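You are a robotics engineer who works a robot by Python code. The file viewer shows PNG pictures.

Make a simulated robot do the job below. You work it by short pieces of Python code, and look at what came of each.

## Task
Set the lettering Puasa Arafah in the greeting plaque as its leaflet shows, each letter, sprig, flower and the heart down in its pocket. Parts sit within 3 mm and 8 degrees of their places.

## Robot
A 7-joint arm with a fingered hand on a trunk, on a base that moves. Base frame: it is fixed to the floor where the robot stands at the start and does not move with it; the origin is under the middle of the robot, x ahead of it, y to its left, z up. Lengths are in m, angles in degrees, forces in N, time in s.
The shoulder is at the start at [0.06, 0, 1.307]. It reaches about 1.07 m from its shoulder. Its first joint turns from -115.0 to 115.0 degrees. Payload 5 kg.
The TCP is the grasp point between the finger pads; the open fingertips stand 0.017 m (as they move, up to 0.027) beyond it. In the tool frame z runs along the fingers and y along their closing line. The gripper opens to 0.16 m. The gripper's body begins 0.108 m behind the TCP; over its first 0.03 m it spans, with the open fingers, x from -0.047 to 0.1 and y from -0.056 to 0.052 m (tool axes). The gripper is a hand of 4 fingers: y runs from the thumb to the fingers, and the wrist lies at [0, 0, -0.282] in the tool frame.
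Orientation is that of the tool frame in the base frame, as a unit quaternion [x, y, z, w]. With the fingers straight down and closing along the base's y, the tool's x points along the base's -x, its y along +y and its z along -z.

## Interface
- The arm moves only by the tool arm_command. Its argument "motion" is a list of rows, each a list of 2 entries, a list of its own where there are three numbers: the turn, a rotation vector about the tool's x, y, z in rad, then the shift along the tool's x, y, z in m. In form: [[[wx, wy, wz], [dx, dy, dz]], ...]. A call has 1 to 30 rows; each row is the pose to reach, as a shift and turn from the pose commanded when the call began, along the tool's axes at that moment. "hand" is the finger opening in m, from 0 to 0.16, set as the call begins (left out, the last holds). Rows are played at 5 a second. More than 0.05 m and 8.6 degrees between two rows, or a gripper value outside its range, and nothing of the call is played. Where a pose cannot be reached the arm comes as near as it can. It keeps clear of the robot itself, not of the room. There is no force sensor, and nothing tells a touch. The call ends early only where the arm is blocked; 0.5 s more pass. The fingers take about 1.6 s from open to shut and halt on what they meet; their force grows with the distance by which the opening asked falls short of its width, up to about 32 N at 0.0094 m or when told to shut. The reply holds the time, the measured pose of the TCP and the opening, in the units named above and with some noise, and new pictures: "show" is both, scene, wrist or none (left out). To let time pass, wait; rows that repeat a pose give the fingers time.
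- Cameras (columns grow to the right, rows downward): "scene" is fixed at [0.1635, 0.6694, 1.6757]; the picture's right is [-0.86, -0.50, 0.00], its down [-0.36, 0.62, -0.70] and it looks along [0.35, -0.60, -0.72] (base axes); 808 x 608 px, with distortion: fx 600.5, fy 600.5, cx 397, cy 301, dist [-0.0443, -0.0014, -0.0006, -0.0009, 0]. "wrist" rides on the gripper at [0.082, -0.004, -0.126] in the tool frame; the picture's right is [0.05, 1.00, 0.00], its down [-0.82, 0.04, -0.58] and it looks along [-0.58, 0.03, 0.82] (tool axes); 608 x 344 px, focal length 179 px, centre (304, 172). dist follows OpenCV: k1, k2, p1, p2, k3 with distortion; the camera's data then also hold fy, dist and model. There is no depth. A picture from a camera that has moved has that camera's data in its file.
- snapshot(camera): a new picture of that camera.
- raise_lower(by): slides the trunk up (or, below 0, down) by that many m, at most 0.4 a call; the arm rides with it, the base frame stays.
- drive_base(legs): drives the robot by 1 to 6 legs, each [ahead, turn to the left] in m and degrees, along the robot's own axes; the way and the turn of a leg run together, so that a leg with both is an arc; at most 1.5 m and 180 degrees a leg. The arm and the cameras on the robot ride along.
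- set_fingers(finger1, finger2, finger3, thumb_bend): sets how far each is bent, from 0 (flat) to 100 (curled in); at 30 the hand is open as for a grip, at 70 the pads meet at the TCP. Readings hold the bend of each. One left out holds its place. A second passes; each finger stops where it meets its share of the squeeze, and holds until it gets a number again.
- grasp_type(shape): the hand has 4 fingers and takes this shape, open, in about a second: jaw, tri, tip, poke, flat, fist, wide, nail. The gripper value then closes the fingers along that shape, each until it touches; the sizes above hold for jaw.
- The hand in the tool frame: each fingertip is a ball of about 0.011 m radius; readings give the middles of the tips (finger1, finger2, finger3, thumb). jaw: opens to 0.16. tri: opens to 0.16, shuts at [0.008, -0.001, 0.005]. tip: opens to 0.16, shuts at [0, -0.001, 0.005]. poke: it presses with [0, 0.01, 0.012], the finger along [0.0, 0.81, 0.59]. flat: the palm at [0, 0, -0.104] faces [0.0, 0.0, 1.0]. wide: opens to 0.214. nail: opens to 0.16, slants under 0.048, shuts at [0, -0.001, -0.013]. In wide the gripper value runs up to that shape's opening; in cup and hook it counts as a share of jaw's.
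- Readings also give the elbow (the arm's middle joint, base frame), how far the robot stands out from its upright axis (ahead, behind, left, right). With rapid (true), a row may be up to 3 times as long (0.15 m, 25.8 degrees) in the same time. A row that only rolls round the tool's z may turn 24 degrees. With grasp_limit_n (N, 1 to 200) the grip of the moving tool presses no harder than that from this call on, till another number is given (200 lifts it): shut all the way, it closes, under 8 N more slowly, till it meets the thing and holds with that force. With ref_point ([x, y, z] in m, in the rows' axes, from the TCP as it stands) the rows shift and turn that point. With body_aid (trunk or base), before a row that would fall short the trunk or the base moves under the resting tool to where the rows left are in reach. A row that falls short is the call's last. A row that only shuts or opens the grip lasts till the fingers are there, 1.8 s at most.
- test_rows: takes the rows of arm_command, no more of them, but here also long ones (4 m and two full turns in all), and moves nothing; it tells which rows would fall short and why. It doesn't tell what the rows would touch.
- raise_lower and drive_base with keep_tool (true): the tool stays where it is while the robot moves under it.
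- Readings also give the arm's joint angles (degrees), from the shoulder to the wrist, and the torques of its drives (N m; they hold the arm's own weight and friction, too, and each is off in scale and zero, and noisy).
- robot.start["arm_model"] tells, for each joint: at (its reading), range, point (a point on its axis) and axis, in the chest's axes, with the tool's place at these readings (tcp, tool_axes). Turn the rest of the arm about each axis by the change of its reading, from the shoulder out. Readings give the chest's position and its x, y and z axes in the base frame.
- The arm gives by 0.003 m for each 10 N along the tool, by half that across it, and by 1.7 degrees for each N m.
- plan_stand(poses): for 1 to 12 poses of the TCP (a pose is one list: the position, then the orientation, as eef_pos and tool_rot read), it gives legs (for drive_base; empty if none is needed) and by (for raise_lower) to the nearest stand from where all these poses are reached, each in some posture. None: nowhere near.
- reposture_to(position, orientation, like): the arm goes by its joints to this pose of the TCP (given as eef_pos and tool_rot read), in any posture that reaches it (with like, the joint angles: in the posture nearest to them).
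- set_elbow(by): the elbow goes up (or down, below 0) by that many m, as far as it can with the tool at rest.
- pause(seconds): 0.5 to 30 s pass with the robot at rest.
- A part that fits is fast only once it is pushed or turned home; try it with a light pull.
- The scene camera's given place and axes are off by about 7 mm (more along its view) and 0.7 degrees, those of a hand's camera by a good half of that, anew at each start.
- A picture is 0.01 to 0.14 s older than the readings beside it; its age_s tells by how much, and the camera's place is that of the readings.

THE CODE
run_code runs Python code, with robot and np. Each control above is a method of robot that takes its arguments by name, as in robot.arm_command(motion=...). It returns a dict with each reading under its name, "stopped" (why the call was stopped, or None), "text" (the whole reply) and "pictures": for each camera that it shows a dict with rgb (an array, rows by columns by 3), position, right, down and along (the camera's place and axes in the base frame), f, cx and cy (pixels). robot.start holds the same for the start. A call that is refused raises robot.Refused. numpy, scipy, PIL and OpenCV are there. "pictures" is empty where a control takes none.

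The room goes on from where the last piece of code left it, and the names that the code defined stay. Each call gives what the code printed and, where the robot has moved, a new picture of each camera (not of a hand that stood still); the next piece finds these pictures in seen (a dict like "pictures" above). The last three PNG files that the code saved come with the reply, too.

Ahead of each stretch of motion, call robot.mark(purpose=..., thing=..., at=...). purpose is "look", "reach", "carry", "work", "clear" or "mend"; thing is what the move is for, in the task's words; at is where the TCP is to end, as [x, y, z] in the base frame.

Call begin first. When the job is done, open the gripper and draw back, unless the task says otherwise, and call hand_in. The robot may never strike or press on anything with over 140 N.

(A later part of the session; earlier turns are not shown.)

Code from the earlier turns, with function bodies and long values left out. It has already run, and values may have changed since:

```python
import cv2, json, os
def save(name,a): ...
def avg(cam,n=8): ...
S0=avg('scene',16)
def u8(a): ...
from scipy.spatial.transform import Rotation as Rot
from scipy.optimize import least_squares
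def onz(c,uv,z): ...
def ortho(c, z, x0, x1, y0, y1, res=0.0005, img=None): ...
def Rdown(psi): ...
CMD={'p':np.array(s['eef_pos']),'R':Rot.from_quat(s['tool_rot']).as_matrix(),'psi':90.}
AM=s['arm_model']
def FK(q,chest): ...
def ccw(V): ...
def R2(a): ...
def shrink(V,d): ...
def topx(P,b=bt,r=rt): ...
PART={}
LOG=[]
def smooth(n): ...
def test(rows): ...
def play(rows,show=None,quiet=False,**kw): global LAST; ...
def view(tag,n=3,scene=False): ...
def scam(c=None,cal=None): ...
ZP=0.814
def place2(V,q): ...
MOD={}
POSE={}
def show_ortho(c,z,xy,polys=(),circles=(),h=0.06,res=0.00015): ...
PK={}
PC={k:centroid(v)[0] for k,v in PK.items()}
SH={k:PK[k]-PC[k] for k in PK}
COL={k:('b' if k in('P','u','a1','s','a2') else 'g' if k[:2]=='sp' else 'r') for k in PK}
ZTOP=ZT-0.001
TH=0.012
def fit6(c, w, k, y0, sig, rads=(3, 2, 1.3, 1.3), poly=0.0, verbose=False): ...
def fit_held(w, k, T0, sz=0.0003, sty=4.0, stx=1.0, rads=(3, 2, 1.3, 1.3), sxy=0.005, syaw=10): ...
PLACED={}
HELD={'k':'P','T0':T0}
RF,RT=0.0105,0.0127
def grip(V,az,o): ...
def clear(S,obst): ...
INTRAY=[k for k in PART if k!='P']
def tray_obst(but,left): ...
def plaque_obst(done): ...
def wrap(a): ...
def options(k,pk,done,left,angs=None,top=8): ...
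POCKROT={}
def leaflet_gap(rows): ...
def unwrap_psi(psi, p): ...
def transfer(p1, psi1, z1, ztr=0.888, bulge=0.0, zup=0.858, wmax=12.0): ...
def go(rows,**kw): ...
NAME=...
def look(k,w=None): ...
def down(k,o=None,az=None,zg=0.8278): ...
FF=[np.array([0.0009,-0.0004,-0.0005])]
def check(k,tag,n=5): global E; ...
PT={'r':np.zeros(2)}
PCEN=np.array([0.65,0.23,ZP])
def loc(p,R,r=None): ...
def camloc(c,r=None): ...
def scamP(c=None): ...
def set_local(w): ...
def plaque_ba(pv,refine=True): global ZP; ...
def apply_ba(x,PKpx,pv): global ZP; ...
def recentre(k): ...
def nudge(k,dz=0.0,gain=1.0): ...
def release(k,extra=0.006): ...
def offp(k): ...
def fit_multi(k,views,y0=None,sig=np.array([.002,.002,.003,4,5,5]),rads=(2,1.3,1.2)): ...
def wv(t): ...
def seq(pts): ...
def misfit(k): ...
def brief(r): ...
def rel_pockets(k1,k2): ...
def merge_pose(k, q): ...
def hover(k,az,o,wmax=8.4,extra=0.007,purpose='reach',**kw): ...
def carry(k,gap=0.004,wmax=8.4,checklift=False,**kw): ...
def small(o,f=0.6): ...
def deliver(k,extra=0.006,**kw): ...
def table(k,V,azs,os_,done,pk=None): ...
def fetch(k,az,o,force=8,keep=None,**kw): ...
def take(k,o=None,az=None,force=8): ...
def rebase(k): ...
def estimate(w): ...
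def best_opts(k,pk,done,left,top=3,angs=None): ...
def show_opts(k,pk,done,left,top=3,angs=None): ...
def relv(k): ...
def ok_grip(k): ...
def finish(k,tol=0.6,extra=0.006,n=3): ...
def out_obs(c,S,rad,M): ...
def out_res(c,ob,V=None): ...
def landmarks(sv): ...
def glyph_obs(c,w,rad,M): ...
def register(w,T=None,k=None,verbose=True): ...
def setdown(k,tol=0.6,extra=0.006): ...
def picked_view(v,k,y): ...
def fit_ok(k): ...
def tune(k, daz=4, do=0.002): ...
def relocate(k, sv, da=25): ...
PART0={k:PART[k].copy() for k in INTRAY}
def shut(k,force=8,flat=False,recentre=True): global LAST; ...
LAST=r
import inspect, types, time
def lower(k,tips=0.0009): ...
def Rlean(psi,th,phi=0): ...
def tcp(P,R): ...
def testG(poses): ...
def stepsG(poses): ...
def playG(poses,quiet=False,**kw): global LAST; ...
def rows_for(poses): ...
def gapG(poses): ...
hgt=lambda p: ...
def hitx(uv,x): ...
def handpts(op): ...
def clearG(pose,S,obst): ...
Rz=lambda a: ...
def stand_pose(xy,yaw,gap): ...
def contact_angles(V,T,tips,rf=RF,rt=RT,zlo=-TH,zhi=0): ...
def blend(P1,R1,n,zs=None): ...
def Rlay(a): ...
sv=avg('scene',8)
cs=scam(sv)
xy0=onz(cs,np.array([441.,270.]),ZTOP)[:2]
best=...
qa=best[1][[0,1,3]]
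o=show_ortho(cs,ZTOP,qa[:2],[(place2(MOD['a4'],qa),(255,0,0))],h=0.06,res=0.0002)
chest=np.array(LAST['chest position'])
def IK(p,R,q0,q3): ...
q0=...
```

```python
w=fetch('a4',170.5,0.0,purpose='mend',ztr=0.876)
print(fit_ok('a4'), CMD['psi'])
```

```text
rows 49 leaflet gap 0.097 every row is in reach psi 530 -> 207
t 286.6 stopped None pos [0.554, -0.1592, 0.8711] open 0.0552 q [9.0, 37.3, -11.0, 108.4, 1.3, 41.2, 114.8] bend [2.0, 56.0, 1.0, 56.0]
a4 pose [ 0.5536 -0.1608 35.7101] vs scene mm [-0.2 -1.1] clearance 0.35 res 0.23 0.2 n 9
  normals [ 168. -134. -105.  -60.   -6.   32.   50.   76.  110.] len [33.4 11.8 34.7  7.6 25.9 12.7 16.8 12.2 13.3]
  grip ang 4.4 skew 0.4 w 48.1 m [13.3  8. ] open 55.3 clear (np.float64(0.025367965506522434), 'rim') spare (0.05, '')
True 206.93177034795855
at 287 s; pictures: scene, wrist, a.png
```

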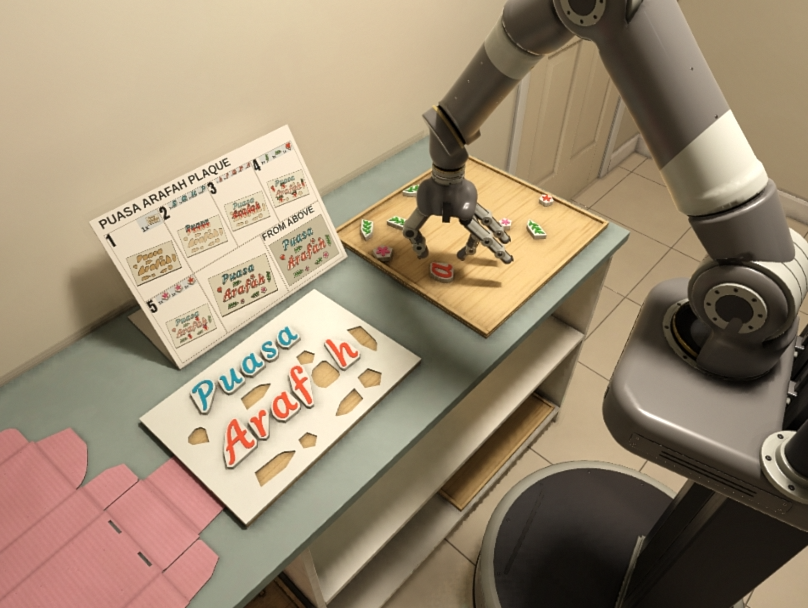

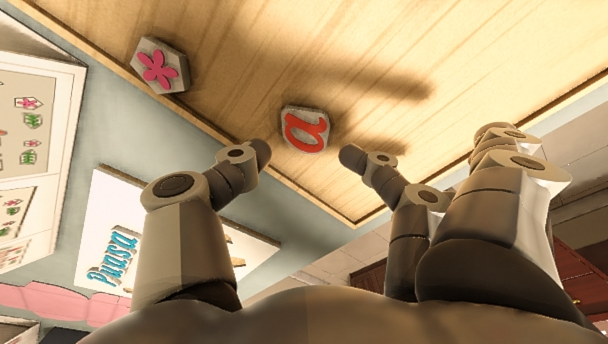

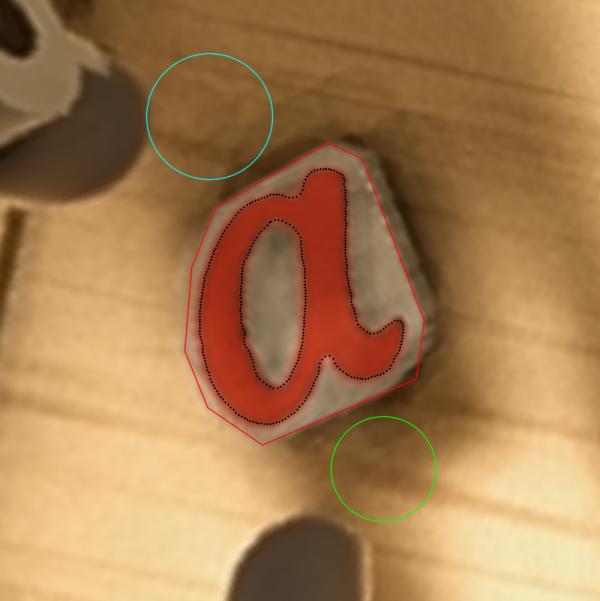

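```python
for ps_ in (170,173,176,180):
    rows=transfer(PC['a4'],ps_,0.833,wmax=8.4,ztr=0.866); print(ps_,len(rows),test(rows))
q0=np.array([9.0,37.3,-11.0,108.4,1.3,41.2,114.8])
for q3 in (-11,-20,-30,-40,-50,-60):
    q0,cst,el=IK(np.r_[PC['a4'],0.833],Rdown(171),q0,q3); print(q0.round(0),round(cst,4),el.round(2))
```

```text
170 16 every row is in reach
173 16 every row is in reach
176 16 every row is in reach
180 16 every row is in reach
[-26.  47. -11.  96.   2.  44. 186.] 0.0 [0.34 0.13 1.4 ]
[-33.  49. -20.  96.  12.  46. 178.] 0.0 [0.33 0.16 1.39]
[-40.  51. -30.  96.  22.  50. 169.] 0.0 [0.32 0.19 1.38]
[-47.  55. -40.  96.  32.  55. 160.] 0.0 [0.31 0.23 1.36]
[-53.  60. -50.  96.  40.  62. 152.] 0.0 [0.29 0.26 1.34]
[-59.  67. -60.  96.  48.  71. 145.] 0.0 [0.28 0.29 1.3 ]
at 287 s; pictures: scene, wrist
```

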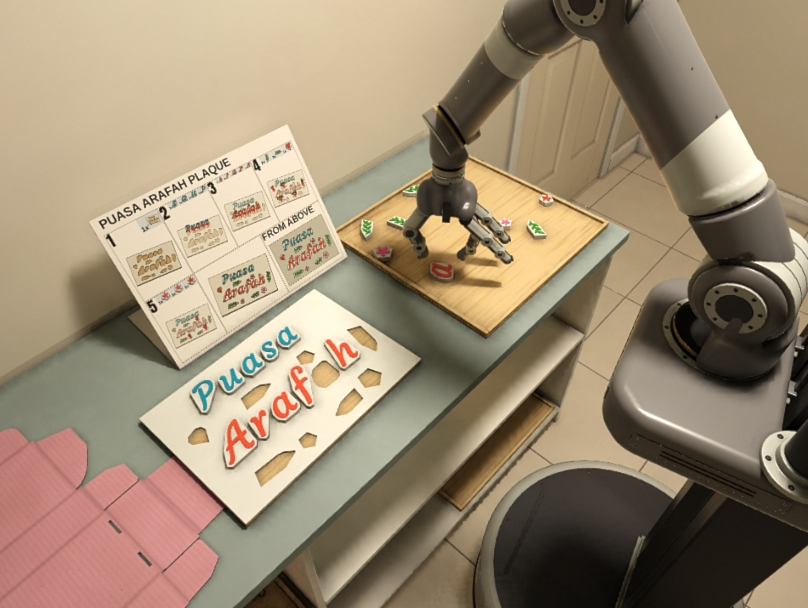

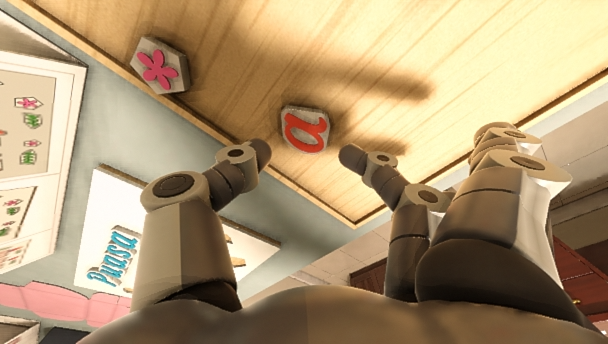

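```python
def transfer(p1,psi1,z1,ztr=0.876,bulge=0.0,zup=0.858,wmax=8.4,lift=(0.004,0.013,0.026)):
    # lift straight, glide over while turning, come straight down
    p0=CMD['p'].copy(); ps0=CMD['psi']; p1=np.array(p1[:2]); D=np.linalg.norm(p1-p0[:2])
    rows=[[p0[0],p0[1],z,ps0] for z in p0[2]+np.array(lift) if z<zup+0.004]
    zs=rows[-1][2] if rows else p0[2]; ze=max(z1,min(0.866,ztr-0.004))
    n=int(max(6,np.ceil(max(D/0.046,abs(psi1-ps0)/wmax)*1.12+3)))
    while True:
        u=smooth(n); mid=[]
        for i,a in enumerate(u):
            xy=p0[:2]+(p1-p0[:2])*a; xy[0]-=bulge*np.sin(np.pi*a)
            z=min(ztr,zs+(0.015 if len(lift)==3 else 0.008)*(i+1),ze+0.012*(n-1-i)); mid.append([xy[0],xy[1],z,ps0+(psi1-ps0)*a])
        M_=np.array(([rows[-1]] if rows else [list(p0)+[ps0]])+mid); d=np.diff(M_,axis=0)
        if np.linalg.norm(d[:,:3],axis=1).max()<0.0495 and np.abs(d[:,3]).max()<wmax: break
        n+=1
    rows+=mid
    if z1<ze-1e-6: rows+=[[p1[0],p1[1],z1+(ze-z1)*a,psi1] for a in (0.6,0.28,0.08,0)]
    return np.array(rows)
def carry(k,gap=0.004,wmax=8.4,checklift=False,ztr=0.866,**kw):
    t,R=HELD['T']
    Rw=Rdown(0)@R; yaw0=np.degrees(np.arctan2(Rw[1,0]-Rw[0,1],Rw[0,0]+Rw[1,1])); psi0=HELD.get('sym',0)-yaw0
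    for psi in sorted([wrap(psi0)+360*i for i in (0,1,2)],key=lambda a:abs(a-CMD['psi'])):
        if not 130<psi<580: continue
        p=np.r_[PC[k],ZP+gap+TH]-Rdown(psi)@t-FF[0]; p[2]+=(PC[k][1]-PCEN[1])*PT['r'][0]
        rows=transfer(p,psi,p[2],wmax=wmax,ztr=ztr,lift=(0.004,0.011,0.019,0.027),**kw); tt=test(rows)
        if tt.startswith('every'): break
    g=leaflet_gap(rows); print('rows',len(rows),'leaflet gap',round(g,3),tt,'psi',round(CMD['psi']),'->',round(psi)); assert tt.startswith('every') and g>0.008
    robot.mark(purpose='carry',thing=NAME[k],at=[p[0],p[1],p[2]-gap])
    w0=LAST['opening']
    if checklift or len(rows)>30:
        i=max(4,len(rows)-30); r=play(rows[:i],quiet=True); rows=rows[i:]
        print('  lifted, opening',r['opening'],r['bend']); assert abs(r['opening']-w0)<0.004,'lost'
        v=view(k+'_lift',n=2); T,txt=fit_held(v,k,HELD['T0'],sz=0.002,stx=4); print('  ',txt,contact_angles(MOD[k],T,r['fingertips']))
    r=play(rows); assert not r['stopped'] and abs(r['opening']-w0)<0.004,'lost'
    return check(k,'_pre')
down.__defaults__=(None,None,0.8268)
ok=take('a4',o=0.0,az=171,force=4.5); print(ok, LAST['eef_pos'])
T,txt=fit_held(HELD['shut'],'a4',HELD['T0'],sz=0.002,stx=4); print(txt,contact_angles(MOD['a4'],T,LAST['fingertips']))
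```

```text
grip ang 3.7 w 48.1 m [13.   7.7]
t 288.0 stopped None pos [0.5549, -0.16, 0.8268] open 0.0552 q [10.0, 42.3, -10.0, 107.9, 4.4, 36.0, 114.7] bend [2.0, 56.0, 1.0, 56.0]
  at grip in tool mm [-0.09  0.19  5.99] yaw 98.96 tilt(x,y) [-0.2  -0.05] moved mm [ 0.31  0.47 -0.44] 0.26 res 0.18 0.99
  pinch now: ang 3.6 skew 0.1 m [12.9  7.7], off-centre -0.2 mm
t 289.3 stopped None pos [0.5548, -0.16, 0.8269] open 0.044 q [10.0, 42.3, -10.0, 107.9, 4.4, 35.9, 114.7] bend [12.0, 59.0, 12.0, 59.0]
  shut: width 48.1 reads 0.044 tips [-0.0002, 0.0325, 0.0057] [0.0001, -0.0343, 0.0044] 
   d mm [ 0.09  0.43 -0.25] deg [ 0.36  0.66 -0.05] sd [0.13 0.04 0.21 0.36 0.28 0.18] res 0.17 ok 1.00
True [0.5548, -0.16, 0.8269]
d mm [ 0.26  0.42 -0.55] deg [0.44 0.89 0.01] sd [0.17 0.04 0.28 0.38 0.31 0.18] res 0.17 ok 1.00 ang  2.9 dz -0.0 pen  2.4 m 13.5 | ang  5.9 dz  0.8 pen  2.2 m  7.4
at 289 s; pictures: scene, wrist, b.png
```

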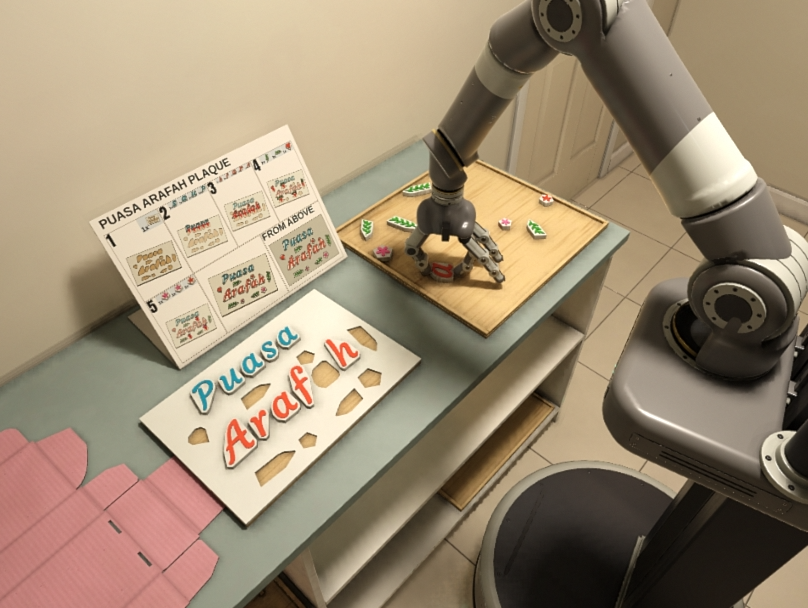

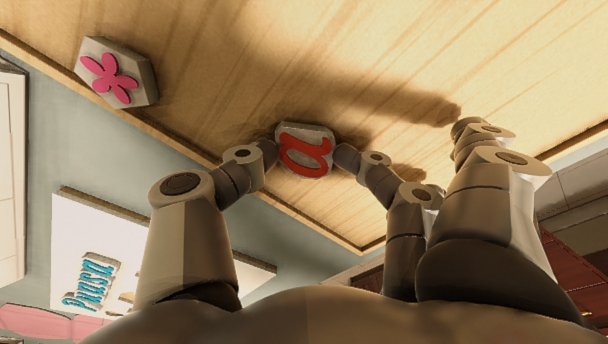

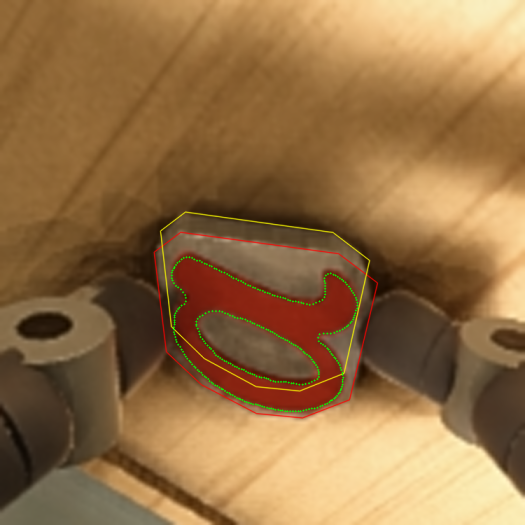

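```python
rebase('a4'); deliver('a4',extra=0.005,checklift=True)
```

```text
rebased 357 of 361 d mm [-0.04  0.43  0.  ] deg [ 0.    0.   -0.29] sd [0.03 0.04 0.01 0.01 0.01 0.14] res 0.19 ok 1.00
rows 20 leaflet gap 0.148 every row is in reach psi 207 -> 171
  lifted, opening 0.044 [20.0, 59.0, 19.0, 59.0]
   d mm [ 0.11  0.01 -0.15] deg [0.24 0.87 0.25] sd [0.18 0.04 0.31 0.41 0.34 0.2 ] res 0.20 ok 0.96 ang  3.4 dz  0.3 pen  2.4 m 13.3 | ang  8.2 dz  1.3 pen  2.1 m  7.7
t 294.0 stopped None pos [0.6132, 0.1789, 0.8357] open 0.044 q [-47.4, 55.1, -40.9, 95.7, 31.8, 55.5, 159.8] bend [20.0, 59.0, 19.0, 59.0]
  reg [(751, 0.17), (127, 0.15), (877, 0.24)] tcp-cmd [ 0.76  0.64 -0.47]
  held d mm [0.05 0.07 0.  ] deg [-0.19  0.71  0.2 ] sd [0.13 0.04 0.21 0.37 0.3  0.19] res 0.20 ok 1.00
  off mm [-0.12 -0.11] yaw 0.06 tilt [-1.3  0.4] bottom 4.31 tips 5.29
  off mm [-0.1  -0.14] yaw 0.01 tilt [-1.4  0.5] bottom 0.48 tips 1.41
  misfit 0.17
t 295.9 stopped None pos [0.612, 0.1802, 0.8313] open 0.0523 q [-47.2, 55.5, -40.6, 95.6, 32.2, 55.2, 159.8] bend [20.0, 57.0, 19.0, 57.0]
  seated? off mm [-0.1  -0.61] top over plaque 8.25 yaw -0.0 tilt [-0.9  0.3] sd [0.03 0.14 0.25 0.16 0.29 0.36] 0.16 0.99
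at 296 s; pictures: scene, wrist, a.png
```

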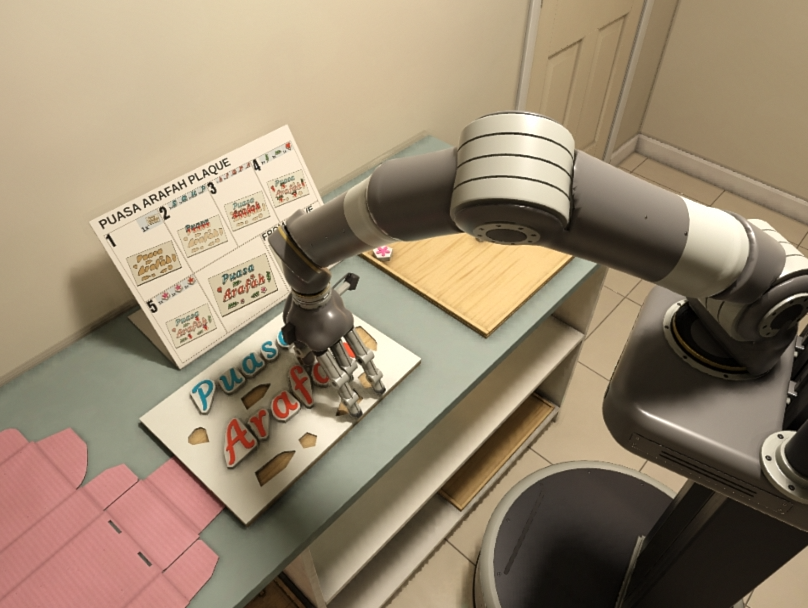

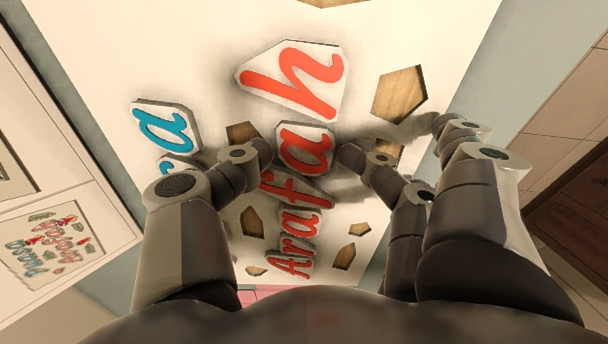

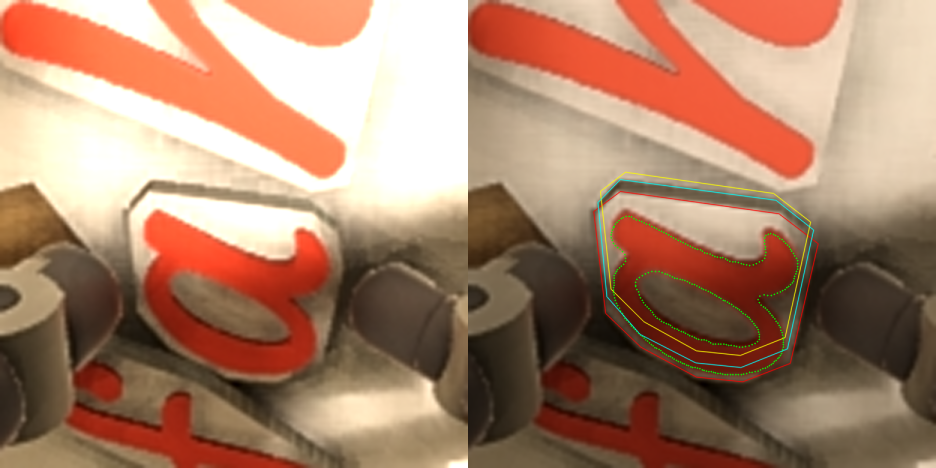

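```python
print(INTRAY)
done=list(PLACED)
for k,pk in (('heart','heart'),('sp1','sp1'),('sp1','sp4'),('sp4','sp4'),('sp4','sp1'),('sp2','sp2'),('sp2','sp3'),('sp3','sp3'),('sp3','sp2')):
    show_opts(k,pk,done,INTRAY,top=3)
b=(0.47,0.85,0.0,0.48); o=u8(ortho(scam(S0),ZP,*b,0.0005)).copy()
for k in PK:
    cv2.polylines(o,[np.round(topx(PK[k],b,0.0005)*16).astype(np.int32)],True,(255,0,0) if k in PLACED else (0,0,255),1,cv2.LINE_AA,4)
    cv2.putText(o,k,tuple(int(t) for t in topx(PC[k][None],b,0.0005)[0]-[12,-4]),cv2.FONT_HERSHEY_SIMPLEX,0.6,(0,0,0),2)
save('a.png',o)
```

```text
['heart', 'flr', 'fls', 'flb', 'sp1', 'sp4', 'sp2', 'sp3']
  heart>heart c1.3 a164 az93 o-2 ang1 w33 m4/3 rel -69>62 clr 7fls 3P 9sp1 50
  heart>heart c2.2 a164 az51 o0 ang6 w30 m4/11 rel -111>20 clr 13fls 5A -2sp1 50
  heart>heart c2.4 a164 az141 o0 ang7 w31 m12/4 rel -21>110 clr 34fls 3P 47fls 12A
  sp1>sp1 c7.2 a59 az246 o6 ang6 w58 m0/3 rel -9>-137 clr 34fls 4f 1flr -5a4
  sp1>sp1 c10.2 a59 az336 o-6 ang19 w28 m0/7 rel 80>-47 clr 6fls -1a1 3heart 6a1
  sp1>sp1 c11.2 a59 az66 o-6 ang5 w58 m2/0 rel 170>42 clr 32fls 5f 5rim -5P
  sp1>sp4 c1.7 a59 az348 o0 ang4 w26 m8/8 rel 92>148 clr 17fls 11a4 -2heart 50
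  sp1>sp4 c3.7 a59 az249 o6 ang6 w58 m0/4 rel -6>48 clr 31fls 29f 6flr 6a3
  sp1>sp4 c4.0 a59 az171 o0 ang3 w26 m7/9 rel -84>-28 clr 19fls 9a4 16rim -5f
  sp4>sp4 c3.0 a36 az174 o0 ang1 w26 m10/8 rel -133>150 clr 11rim 11a4 -3sp3 50
  sp4>sp4 c3.7 a36 az354 o0 ang1 w26 m8/10 rel 46>-29 clr 12rim 9a4 17rim -5f
  sp4>sp4 c3.7 a36 az252 o-6 ang5 w58 m4/0 rel -56>-132 clr 3rim 26f 7rim 33h
  sp4>sp1 c6.8 a36 az252 o-6 ang5 w58 m4/0 rel -56>44 clr 3rim 5f 7rim -4P
  sp4>sp1 c7.9 a36 az72 o6 ang5 w58 m0/4 rel 123>-135 clr 5rim 5f 1rim -5a4
  sp4>sp1 c9.9 a36 az174 o0 ang1 w26 m10/8 rel -133>-33 clr 11rim -5u -3sp3 3P
  sp2>sp2 c12.7 a-108 az63 o-10 ang13 w27 m23/20 rel -14>55 clr 1rim -1h 16rim -5a4
  sp2>sp2 c13.6 a-108 az162 o0 ang21 w74 m0/8 rel 83>154 clr -2rim 30h 8rim 50
  sp2>sp2 c14.1 a-108 az348 o6 ang10 w78 m0/0 rel -90>-20 clr -3rim 29h 16rim 34a2
  sp2>sp3 c5.7 a-108 az69 o-10 ang2 w27 m22/18 rel -8>129 clr 0rim 5A 24rim 50
  sp2>sp3 c13.0 a-108 az162 o0 ang21 w74 m0/8 rel 83>-137 clr -2rim 31A 8rim 2f
  sp2>sp3 c14.6 a-108 az348 o6 ang10 w78 m0/0 rel -90>48 clr -3rim 37a3 16rim 49A
  sp3>sp3 c0.5 a-75 az165 o0 ang2 w27 m12/17 rel 110>129 clr 35flb 5A -9flb 50
  sp3>sp3 c3.4 a-75 az345 o0 ang2 w27 m17/12 rel -69>-50 clr 37sp4 5A 2sp2 -5r
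  sp3>sp3 c4.2 a-75 az66 o-6 ang7 w72 m4/0 rel 12>31 clr 26rim 18A -2rim 20A
  sp3>sp2 c4.4 a-75 az66 o-6 ang7 w72 m4/0 rel 12>-37 clr 26rim 25h -2rim 50
  sp3>sp2 c9.9 a-75 az249 o4 ang11 w72 m0/8 rel -164>145 clr 29sp4 26h 45heart 50
  sp3>sp2 c10.3 a-75 az336 o10 ang18 w27 m22/21 rel -78>-127 clr 24sp4 -2h 4sp2 50
at 296 s; pictures: a.png
```

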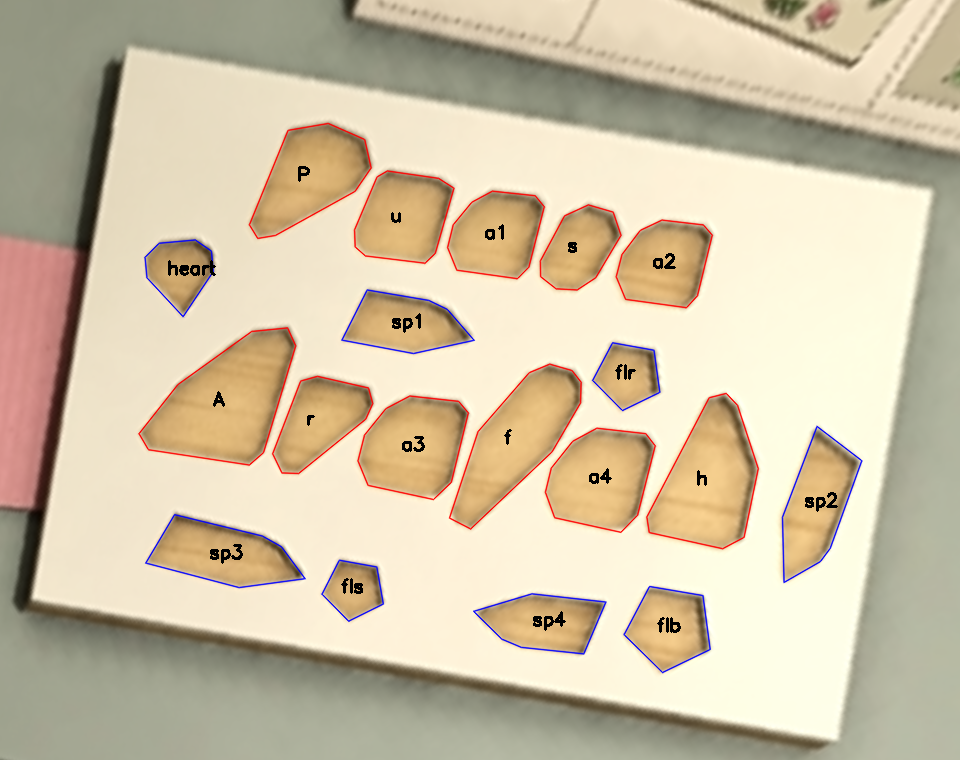

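```python
print(LAST['fingertips'], [ (l[0]['bend'][0],l[0]['fingertips'][0]) for l in LOG[-4:]])
def spheres(cen,psi,op):
    d=np.array([np.cos(np.radians(psi)),np.sin(np.radians(psi))]); e=np.array([-d[1],d[0]]); S=[]
    for a in np.linspace(0,1,5):
        S.append(np.r_[cen+d*(op/2+RF+0.018*a),RF+0.001+0.0195*a,RF+0.0015*a]); S.append(np.r_[cen-d*(op/2+RT+0.008*a),RT+0.001+0.022*a,RT+0.0013*a])
    sp=[np.r_[cen+d*0.104+e*sg*0.03,RF+0.006,RF] for sg in(1,-1)]
    return np.array(S),np.array(sp)
def fine(k,pk,azs,os_,done,left,amax=11):
    q=POSE.get(k,PART[k]); to=tray_obst(k,left); po=plaque_obst(done); dl=POCKROT.get((k,pk),0); V=ccw(MOD[k]) if k in MOD else shrink(SH[k],0.0003)
    for az in azs:
        for o_ in os_:
            g=grip(V,az,o_)
            if not g or g['ang']>amax: continue
            c1=q[:2]+R2(q[2])@g['cen']; c2=PC[pk]+R2(dl)@g['cen']; S1,s1=spheres(c1,az+q[2],g['w']+0.006); S2,s2=spheres(c2,az+dl,g['w']+0.004)
            print(k,pk,'az',az,'o%+.0f ang%3.0f w%.0f m%.0f/%.0f psi %d>%d'%(o_*1e3,g['ang'],g['w']*1e3,g['m'][0]*1e3,g['m'][1]*1e3,(az+q[2])%360,(az+dl)%360),' '.join('%.0f%s'%(c[0]*1e3,c[1]) for c in (clear(S1,to),clear(S2,po),clear(s1,to),clear(s2,po))))
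fine('sp4','sp1',range(244,266,3),np.arange(-0.011,0.0,0.001),done,INTRAY,amax=10)
fine('sp1','sp1',range(240,262,3),np.arange(0.0,0.011,0.001),done,INTRAY,amax=10)
```

```text
[[0.0305, 0.1025, 0.001], [0.0004, 0.0375, 0.0056], [-0.0295, 0.1041, 0.0007], [0.0001, -0.0388, 0.0035]] [(20.0, [0.0305, 0.1025, 0.001]), (20.0, [0.0305, 0.1025, 0.001]), (20.0, [0.0305, 0.1025, 0.001]), (20.0, [0.0305, 0.1025, 0.001])]
sp4 sp1 az 247 o-8 ang  9 w58 m0/0 psi 283>62 3rim 4u 4rim -2P
sp4 sp1 az 250 o-9 ang 10 w58 m0/0 psi 286>65 5rim 5u 6rim -0P
sp4 sp1 az 250 o-8 ang  5 w58 m1/0 psi 286>65 4rim 6u 7rim -0P
sp4 sp1 az 250 o-7 ang  4 w58 m2/0 psi 286>65 4rim 6f 8rim -0P
sp4 sp1 az 250 o-6 ang  6 w58 m3/0 psi 286>65 3rim 6f 8rim -0P
sp4 sp1 az 253 o-7 ang  9 w58 m3/0 psi 289>68 5rim 7f 11rim 1P
sp4 sp1 az 253 o-6 ang  6 w58 m4/0 psi 289>68 4rim 6f 12rim 1P
sp4 sp1 az 253 o-5 ang  7 w58 m5/0 psi 289>68 4rim 6f 12rim 1P
sp4 sp1 az 253 o-4 ang  8 w58 m6/0 psi 289>68 3rim 6f 13rim 1P
sp4 sp1 az 256 o-5 ang  9 w58 m7/0 psi 292>71 5rim 7f 10rim 2P
sp1 sp1 az 243 o+8 ang  8 w58 m0/0 psi 302>243 34fls 3u -3flr -3a4
sp1 sp1 az 246 o+6 ang  6 w58 m0/3 psi 305>246 34fls 5f 1flr -3a4
sp1 sp1 az 246 o+7 ang  3 w58 m0/2 psi 305>246 33fls 6u 2flr -3a4
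sp1 sp1 az 246 o+8 ang  7 w58 m0/1 psi 305>246 32fls 5u 3flr -3a4
sp1 sp1 az 249 o+4 ang  8 w58 m0/6 psi 308>249 33fls 6f 5flr -3a4
sp1 sp1 az 249 o+5 ang  7 w58 m0/5 psi 308>249 32fls 6f 6flr -3a4
sp1 sp1 az 249 o+6 ang  6 w58 m0/4 psi 308>249 31fls 6f 7flr -3a4
sp1 sp1 az 252 o+4 ang 10 w59 m0/8 psi 311>252 31fls 7f 10flr -3a4
sp1 sp1 az 252 o+5 ang 10 w58 m0/7 psi 311>252 30fls 7f 11flr -3a4
at 296 s; pictures: none, as the robot has not moved
```

```python
for D_ in (PART,PART0):
    for a,b_ in (('sp1','sp4'),('sp2','sp3')):
        qa_,qb_=D_[a].copy(),D_[b_].copy(); qa_[2]=wrap(qa_[2]-POCKROT[(a,b_)]); qb_[2]=wrap(qb_[2]-POCKROT[(b_,a)]); D_[a],D_[b_]=qb_,qa_
print({k:PART[k].round(4) for k in INTRAY})
print(COL)
b=(0.38,0.85,-0.58,-0.05); o=u8(ortho(scam(S0),ZTOP,*b,0.0006)).copy()
for k in INTRAY:
    cv2.polylines(o,[np.round(topx(place2(SH[k],PART[k]),b,0.0006)*16).astype(np.int32)],True,(0,0,255),1,cv2.LINE_AA,4)
    cv2.putText(o,k,tuple(int(t) for t in topx(PART[k][None,:2],b,0.0006)[0]+[20,-20]),cv2.FONT_HERSHEY_SIMPLEX,0.6,(0,0,0),2)
save('a.png',o)
```

```text
{'heart': array([  0.5346,  -0.3104, 164.    ]), 'flr': array([   0.457 ,   -0.5039, -136.    ]), 'fls': array([ 0.5042, -0.3724, -8.    ]), 'flb': array([  0.6908,  -0.1476, 136.18  ]), 'sp1': array([   0.7645,   -0.1992, -139.7404]), 'sp4': array([   0.4381,   -0.3862, -125.0096]), 'sp2': array([ 0.7039, -0.2543, 20.4707]), 'sp3': array([  0.7383,  -0.3875, 155.6636])}
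{'P': 'b', 'u': 'b', 'a1': 'b', 's': 'b', 'a2': 'b', 'heart': 'r', 'sp1': 'g', 'A': 'r', 'r': 'r', 'a3': 'r', 'f': 'r', 'a4': 'r', 'h': 'r', 'sp2': 'g', 'flr': 'r', 'sp3': 'g', 'fls': 'r', 'sp4': 'g', 'flb': 'r'}
at 296 s; pictures: a.png
```

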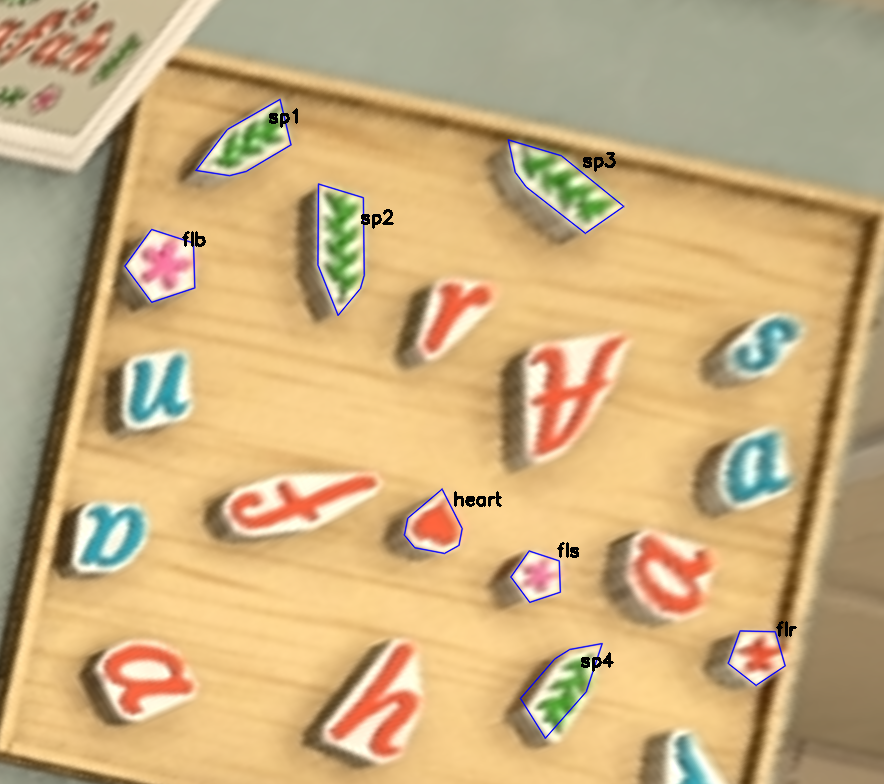

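```python
done=list(PLACED)
fine('sp1','sp1',(68,69,70),(-0.007,-0.006,-0.005),done,INTRAY)
w=fetch('sp1',69,-0.006,extra=0.0065,ztr=0.878)
landmarks(avg('scene',4)); print(fit_ok('sp1'))
fine('sp1','sp1',(67,68,69,70,71),np.arange(-0.008,-0.003,0.001),done,INTRAY)
for k in ('a3','a4'): fit_multi(k,[relv(k),(scamP(sv_:=avg('scene',4)),sv_,None)])
```

```text
sp1 sp1 az 68 o-7 ang  7 w58 m3/0 psi 288>68 4rim 6f 10rim 1P
sp1 sp1 az 68 o-6 ang  5 w58 m4/0 psi 288>68 4rim 6f 10rim 1P
sp1 sp1 az 68 o-5 ang  6 w58 m5/0 psi 288>68 4rim 6f 11rim 1P
sp1 sp1 az 69 o-7 ang 10 w58 m3/0 psi 289>69 5rim 7f 11rim 1P
sp1 sp1 az 69 o-6 ang  6 w58 m4/0 psi 289>69 4rim 6f 12rim 1P
sp1 sp1 az 69 o-5 ang  7 w58 m5/0 psi 289>69 4rim 6f 12rim 1P
sp1 sp1 az 70 o-6 ang  7 w58 m5/0 psi 290>70 5rim 7f 13rim 1P
sp1 sp1 az 70 o-5 ang  7 w58 m6/0 psi 290>70 4rim 6f 13rim 1P
rows 22 leaflet gap 0.018 every row is in reach psi 171 -> 289
t 301.4 stopped None pos [0.7564, -0.1956, 0.872] open 0.0641 q [9.0, 63.4, -14.2, 56.4, -5.8, 72.7, 28.1] bend [1.0, 54.0, 1.0, 54.0]
sp1 pose [   0.7648   -0.1982 -140.3421] vs scene mm [0.3 1. ] clearance 0.4 res 0.12 0.13 n 6
  normals [  63.  170. -168.  -50.  -27.  -10.] len [27.5 35.8 30.  19.  10.8 30.6]
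  grip ang 6.1 skew 0.0 w 57.7 m [4.3 0. ] open 64.8 clear (np.float64(0.003151068891821901), 'rim') spare (np.float64(0.010982733710029143), 'rim')
True
sp1 sp1 az 67 o-8 ang 10 w57 m1/0 psi 286>67 4rim 6u 7rim 0P
sp1 sp1 az 67 o-7 ang  4 w57 m2/0 psi 286>67 3rim 7f 8rim 0P
sp1 sp1 az 67 o-6 ang  5 w58 m3/0 psi 286>67 3rim 6f 9rim 0P
sp1 sp1 az 67 o-5 ang  7 w58 m4/0 psi 286>67 2rim 6f 10rim 0P
sp1 sp1 az 68 o-7 ang  7 w57 m3/0 psi 287>68 4rim 7f 9rim 1P
sp1 sp1 az 68 o-6 ang  5 w58 m4/0 psi 287>68 3rim 7f 10rim 1P
sp1 sp1 az 68 o-5 ang  6 w58 m5/0 psi 287>68 3rim 6f 11rim 1P
sp1 sp1 az 68 o-4 ang  9 w58 m6/0 psi 287>68 2rim 6f 11rim 1P
sp1 sp1 az 69 o-7 ang 10 w57 m3/0 psi 288>69 4rim 7f 10rim 1P
sp1 sp1 az 69 o-6 ang  6 w58 m4/0 psi 288>69 4rim 7f 11rim 1P
sp1 sp1 az 69 o-5 ang  7 w58 m5/0 psi 288>69 3rim 6f 12rim 1P
sp1 sp1 az 69 o-4 ang  8 w58 m6/0 psi 288>69 3rim 6f 13rim 1P
sp1 sp1 az 70 o-6 ang  8 w58 m5/0 psi 289>70 4rim 7f 12rim 1P
sp1 sp1 az 70 o-5 ang  8 w58 m6/0 psi 289>70 4rim 7f 13rim 1P
sp1 sp1 az 70 o-4 ang  9 w58 m7/0 psi 289>70 3rim 6f 13rim 1P
sp1 sp1 az 71 o-5 ang  8 w58 m7/0 psi 290>71 4rim 7f 12rim 2P
sp1 sp1 az 71 o-4 ang  9 w58 m8/0 psi 290>71 3rim 7f 12rim 2P
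a3 off mm [-0.22 -0.19] top 7.95 yaw -0.28 tilt [ 0.5 -0.1] sd [0.04 0.05 0.09 0.16 0.28 0.34] [349, 358]
a4 off mm [-0.09 -0.48] top 8.01 yaw 0.04 tilt [-0.5  0.4] sd [0.03 0.05 0.09 0.16 0.26 0.33] [359, 361]
at 301 s; pictures: scene, wrist, a.png
```

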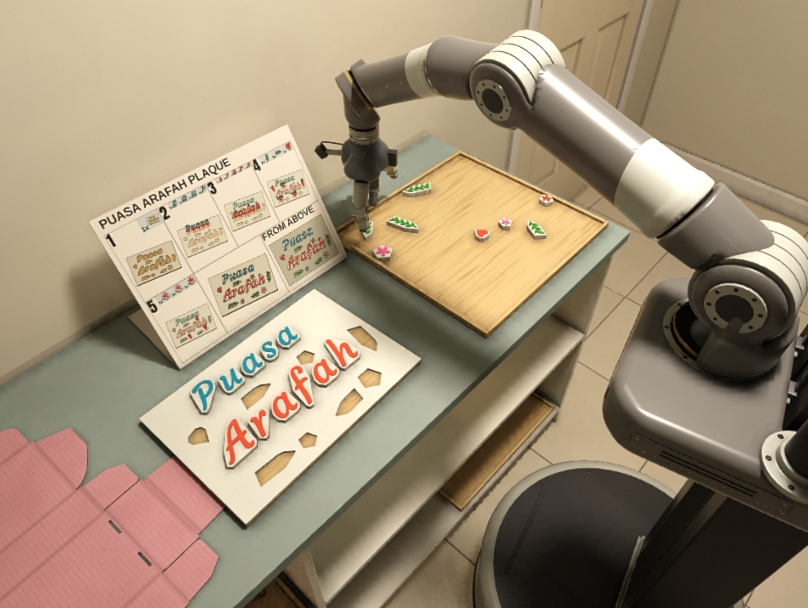

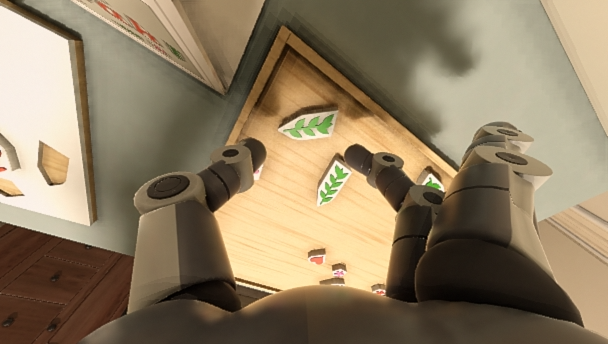

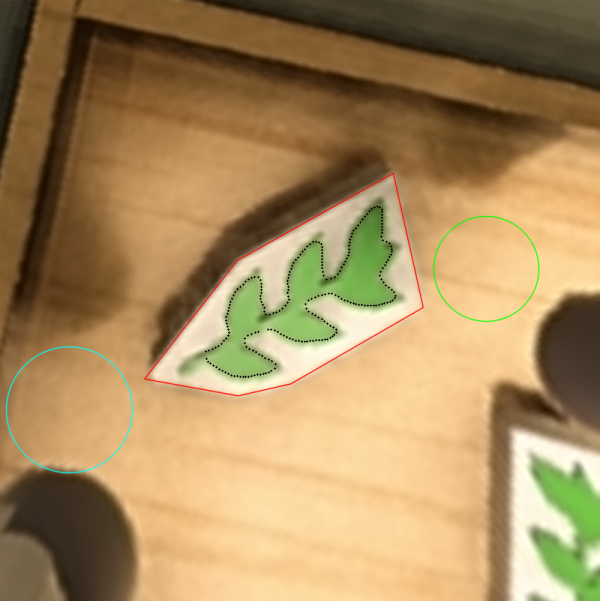

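```python
gs=[leaflet_gap([[*CMD['p'][:2],z,CMD['psi']]]) for z in (0.872,0.85,0.827)]; print(np.round(gs,3)); assert min(gs)>0.008
ok=take('sp1',o=-0.0062,az=68.3,force=4); print(ok, LAST['eef_pos'],LAST['bend'])
def gripinfo(k):
    T,txt=fit_held(HELD['shut'],k,HELD['T0'],sz=0.002,stx=4); print(txt,'\n',contact_angles(MOD[k],T,LAST['fingertips']))
if ok: gripinfo('sp1')
```

```text
[0.019 0.014 0.013]
  grip ang 5.5 w 57.6 m [3.7 0. ]
t 302.7 stopped None pos [0.7571, -0.1956, 0.8268] open 0.064 q [9.2, 67.4, -13.8, 55.4, -4.0, 69.0, 30.3] bend [1.0, 54.0, 1.0, 54.0]
  at grip in tool mm [6.15 5.21 5.39] yaw -158.37 tilt(x,y) [-0.08  0.  ] moved mm [ 0.2  -0.25 -0.01] 0.18 res 0.16 0.99
  pinch now: ang 5.6 skew 0.1 m [3.8 0. ], off-centre -0.4 mm
t 303.6 stopped None pos [0.7572, -0.1958, 0.8271] open 0.0532 q [9.2, 67.4, -13.9, 55.5, -4.0, 68.9, 30.3] bend [1.0, 56.0, 1.0, 57.0]
  shut: width 57.6 reads 0.0532 tips [0.0003, 0.0379, 0.0055] [-0.0004, -0.0395, 0.0046] 
   d mm [ 0.19  0.06 -0.04] deg [ 0.09  0.2  -0.09] sd [0.14 0.06 0.23 0.59 0.99 0.37] res 0.16 ok 0.99
True [0.7572, -0.1958, 0.8271] [1.0, 56.0, 1.0, 57.0]
d mm [ 0.23  0.05 -0.12] deg [ 0.16  0.18 -0.06] sd [0.21 0.06 0.36 0.72 0.99 0.42] res 0.16 ok 0.99 
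 ang  5.5 dz -0.1 pen  1.4 m  3.7 | ang  8.2 dz  0.6 pen  2.0 m  0.0
at 304 s; pictures: scene, wrist, b.png
```

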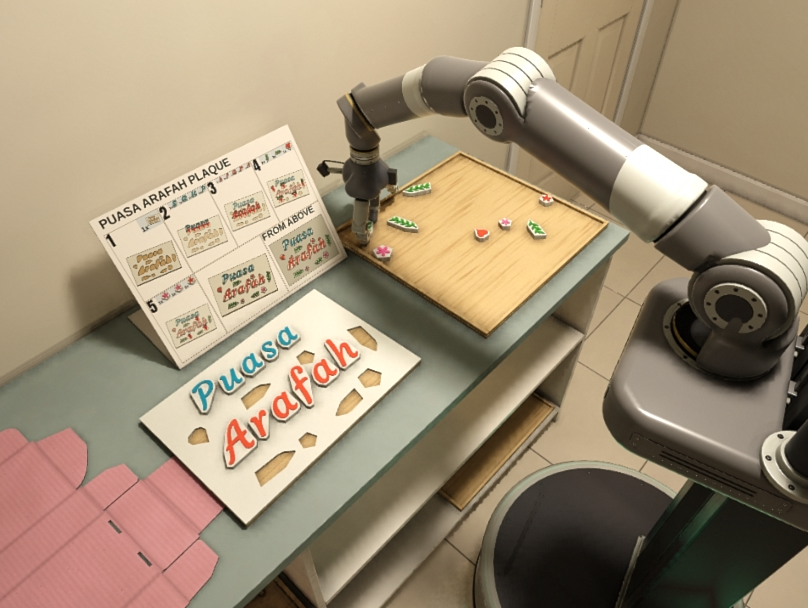

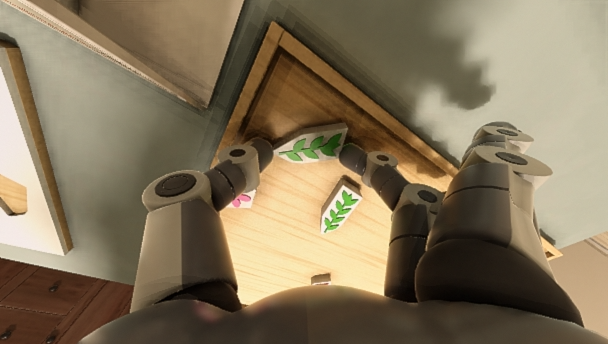

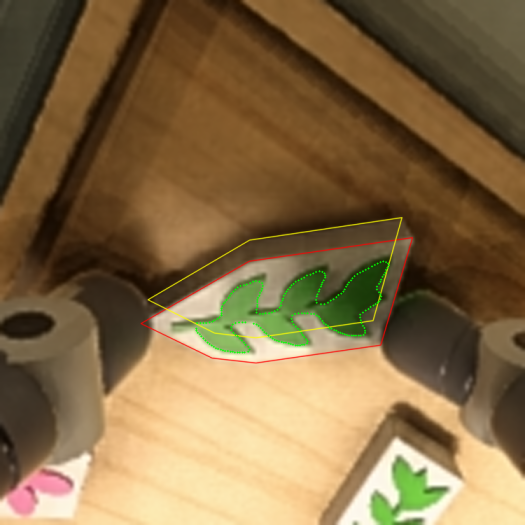

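```python
def carry(k,gap=0.004,wmax=8.4,checklift=False,ztr=0.866,dry=False):
    t,R=HELD['T']
    Rw=Rdown(0)@R; yaw0=np.degrees(np.arctan2(Rw[1,0]-Rw[0,1],Rw[0,0]+Rw[1,1])); psi0=HELD.get('sym',0)-yaw0
    lift=((0,0,0.0005) if LAST['bend'][0]<8 else ())+(0.004,0.011,0.019,0.027)
    for psi in sorted([wrap(psi0)+360*i for i in (0,1,2)],key=lambda a:abs(a-CMD['psi'])):
        if not 130<psi<580: continue
        p=np.r_[PC[k],ZP+gap+TH]-Rdown(psi)@t-FF[0]; p[2]+=(PC[k][1]-PCEN[1])*PT['r'][0]
        for bulge in (0,0.02,0.04,0.06,0.08,0.1):
            rows=transfer(p,psi,p[2],wmax=wmax,ztr=ztr,lift=lift,bulge=bulge); g=leaflet_gap(rows)
            if g>min(0.02,leaflet_gap(rows[[0,-1]])-0.001): break
        tt=test(rows)
        if tt.startswith('every'): break
    print('rows',len(rows),'bulge',bulge,'leaflet gap',round(g,3),tt,'psi',round(CMD['psi']),'->',round(psi)); assert tt.startswith('every') and g>0.008
    if dry: return rows
    robot.mark(purpose='carry',thing=NAME[k],at=[p[0],p[1],p[2]-gap])
    w0=LAST['opening']
    if checklift or len(rows)>30:
        i=max(len(lift),len(rows)-30); r=play(rows[:i],quiet=True); rows=rows[i:]
        print('  lifted, opening',r['opening'],r['bend']); assert abs(r['opening']-w0)<0.004,'lost'
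        v=view(k+'_lift',n=2); T,txt=fit_held(v,k,HELD['T0'],sz=0.002,stx=4); print('  ',txt,contact_angles(MOD[k],T,r['fingertips']))
        assert np.degrees(Rot.from_matrix(T[1]@HELD['T0'][1].T).magnitude())<8,'turned in the grip'
    r=play(rows); assert not r['stopped'] and abs(r['opening']-w0)<0.004,'lost'
    return check(k,'_pre')
rebase('sp1'); deliver('sp1',extra=0.005,checklift=True)
```

```text
rebased 251 of 252 d mm [ 0.15  0.07 -0.  ] deg [ 0.   0.  -0.1] sd [0.04 0.04 0.01 0.01 0.01 0.16] res 0.16 ok 0.99
rows 33 bulge 0.1 leaflet gap 0.007 every row is in reach psi 288 -> 428
Traceback (most recent call last):
  File "code123", line 24, in <module>
    rebase('sp1'); deliver('sp1',extra=0.005,checklift=True)
                   ~~~~~~~^^^^^^^^^^^^^^^^^^^^^^^^^^^^^^^^^^
  File "code56", line 10, in deliver
    o=carry(k,**kw); INTRAY.remove(k)
  File "code123", line 13, in carry
    print('rows',len(rows),'bulge',bulge,'leaflet gap',round(g,3),tt,'psi',round(CMD['psi']),'->',round(psi)); assert tt.startswith('every') and g>0.008
                                                                                                                      ^^^^^^^^^^^^^^^^^^^^^^^^^^^^^^^^^^
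AssertionError
at 304 s; pictures: scene, wrist
```

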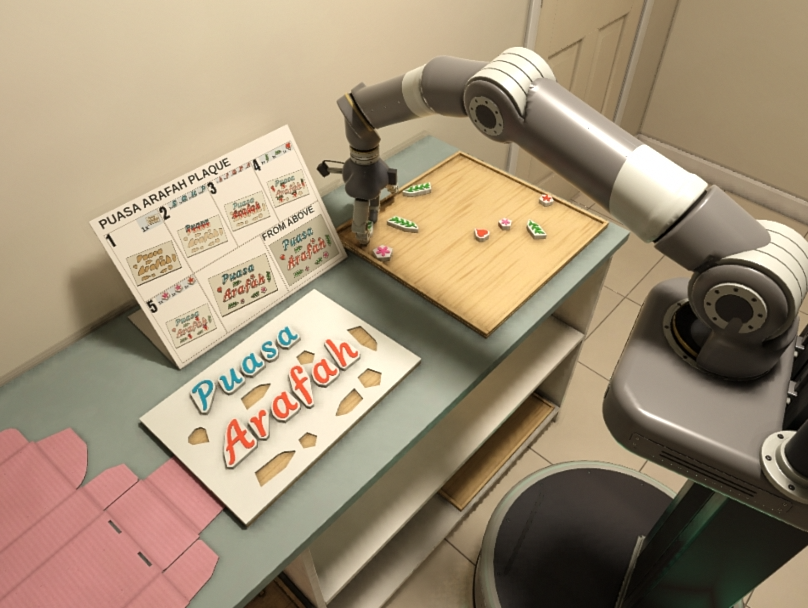

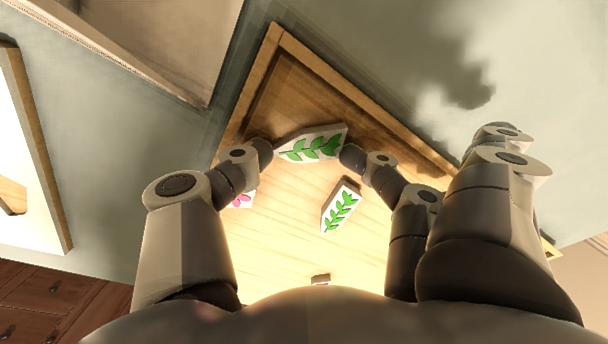

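```python
src=inspect.getsource(transfer).replace("lift=(0.004,0.013,0.026)):","lift=(0.004,0.013,0.026),skew=1.0):").replace("np.sin(np.pi*a)","np.sin(np.pi*a**skew)"); exec(src)
def carry(k,gap=0.004,wmax=8.4,checklift=False,ztr=0.866,dry=False):
    t,R=HELD['T']
    Rw=Rdown(0)@R; yaw0=np.degrees(np.arctan2(Rw[1,0]-Rw[0,1],Rw[0,0]+Rw[1,1])); psi0=HELD.get('sym',0)-yaw0
    lift=((0,0,0.0005) if LAST['bend'][0]<8 else ())+(0.004,0.011,0.019,0.027)
    for psi in sorted([wrap(psi0)+360*i for i in (0,1,2)],key=lambda a:abs(a-CMD['psi'])):
        if not 130<psi<580: continue
        p=np.r_[PC[k],ZP+gap+TH]-Rdown(psi)@t-FF[0]; p[2]+=(PC[k][1]-PCEN[1])*PT['r'][0]
        for bulge,skew in ((0,1),(0.02,1),(0.04,1),(0.04,0.7),(0.06,0.7),(0.08,0.7),(0.09,0.6),(0.11,0.6)):
            rows=transfer(p,psi,p[2],wmax=wmax,ztr=ztr,lift=lift,bulge=bulge,skew=skew); g=leaflet_gap(rows[len(lift)+1:])
            if g>0.018: break
        tt=test(rows)
        if tt.startswith('every'): break
    print('rows',len(rows),'bulge',bulge,skew,'leaflet gap',round(g,3),tt,'psi',round(CMD['psi']),'->',round(psi)); assert tt.startswith('every') and g>0.012
    if dry: return rows
    robot.mark(purpose='carry',thing=NAME[k],at=[p[0],p[1],p[2]-gap])
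    w0=LAST['opening']
    if checklift or len(rows)>30:
        i=max(len(lift),len(rows)-30); r=play(rows[:i],quiet=True); rows=rows[i:]
        print('  lifted, opening',r['opening'],r['bend']); assert abs(r['opening']-w0)<0.004,'lost'
        v=view(k+'_lift',n=2); T,txt=fit_held(v,k,HELD['T0'],sz=0.002,stx=4); print('  ',txt,contact_angles(MOD[k],T,r['fingertips']))
        assert np.degrees(Rot.from_matrix(T[1]@HELD['T0'][1].T).magnitude())<8,'turned in the grip'
    r=play(rows); assert not r['stopped'] and abs(r['opening']-w0)<0.004,'lost'
    return check(k,'_pre')
deliver('sp1',extra=0.005,checklift=True)
```

```text
rows 33 bulge 0.09 0.6 leaflet gap 0.021 every row is in reach psi 288 -> 428
  lifted, opening 0.0526 [18.0, 57.0, 18.0, 57.0]
   d mm [ 0.27 -0.1  -0.89] deg [-0.14 -0.12 -0.29] sd [0.21 0.07 0.37 0.74 1.02 0.44] res 0.19 ok 0.99 ang  5.1 dz -1.3 pen  2.1 m  3.1 | ang  6.9 dz  0.8 pen  3.2 m  0.0
t 311.1 stopped None pos [0.6927, 0.2699, 0.8352] open 0.0525 q [-14.1, 60.6, 16.0, 68.7, -34.2, 62.0, -52.0] bend [18.0, 57.0, 18.0, 57.0]
  reg [(250, 0.13), (134, 0.16), (1412, 0.36)] tcp-cmd [ 1.03 -0.28 -1.86]
  held d mm [-0.14 -0.06 -0.04] deg [-0.07 -0.6  -0.18] sd [0.15 0.06 0.24 0.64 0.96 0.37] res 0.21 ok 0.99
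  off mm [ 0.55 -0.93] yaw 0.02 tilt [-0.5 -0.5] bottom 3.48 tips 3.93
  off mm [-0.97  0.18] yaw 0.13 tilt [-0.3 -0.5] bottom 1.27 tips 1.65
  misfit 1.06
  off mm [-0.91  0.25] yaw 0.26 tilt [-0.2 -0.7] bottom 1.33 tips 1.7
  misfit 1.06
  off mm [0.48 0.01] yaw 0.02 tilt [-0.5 -0.5] bottom 1.19 tips 1.64
  misfit 0.48
t 313.8 stopped None pos [0.6918, 0.2704, 0.8347] open 0.0619 q [-14.1, 60.8, 16.0, 68.5, -34.2, 61.8, -51.9] bend [18.0, 54.0, 18.0, 55.0]
  seated? off mm [ 0.29 -0.39] top over plaque 7.24 yaw -0.08 tilt [-1.   0.3] sd [0.2  0.07 0.39 0.41 0.78 0.9 ] 0.21 0.99
at 314 s; pictures: scene, wrist, a.png
```

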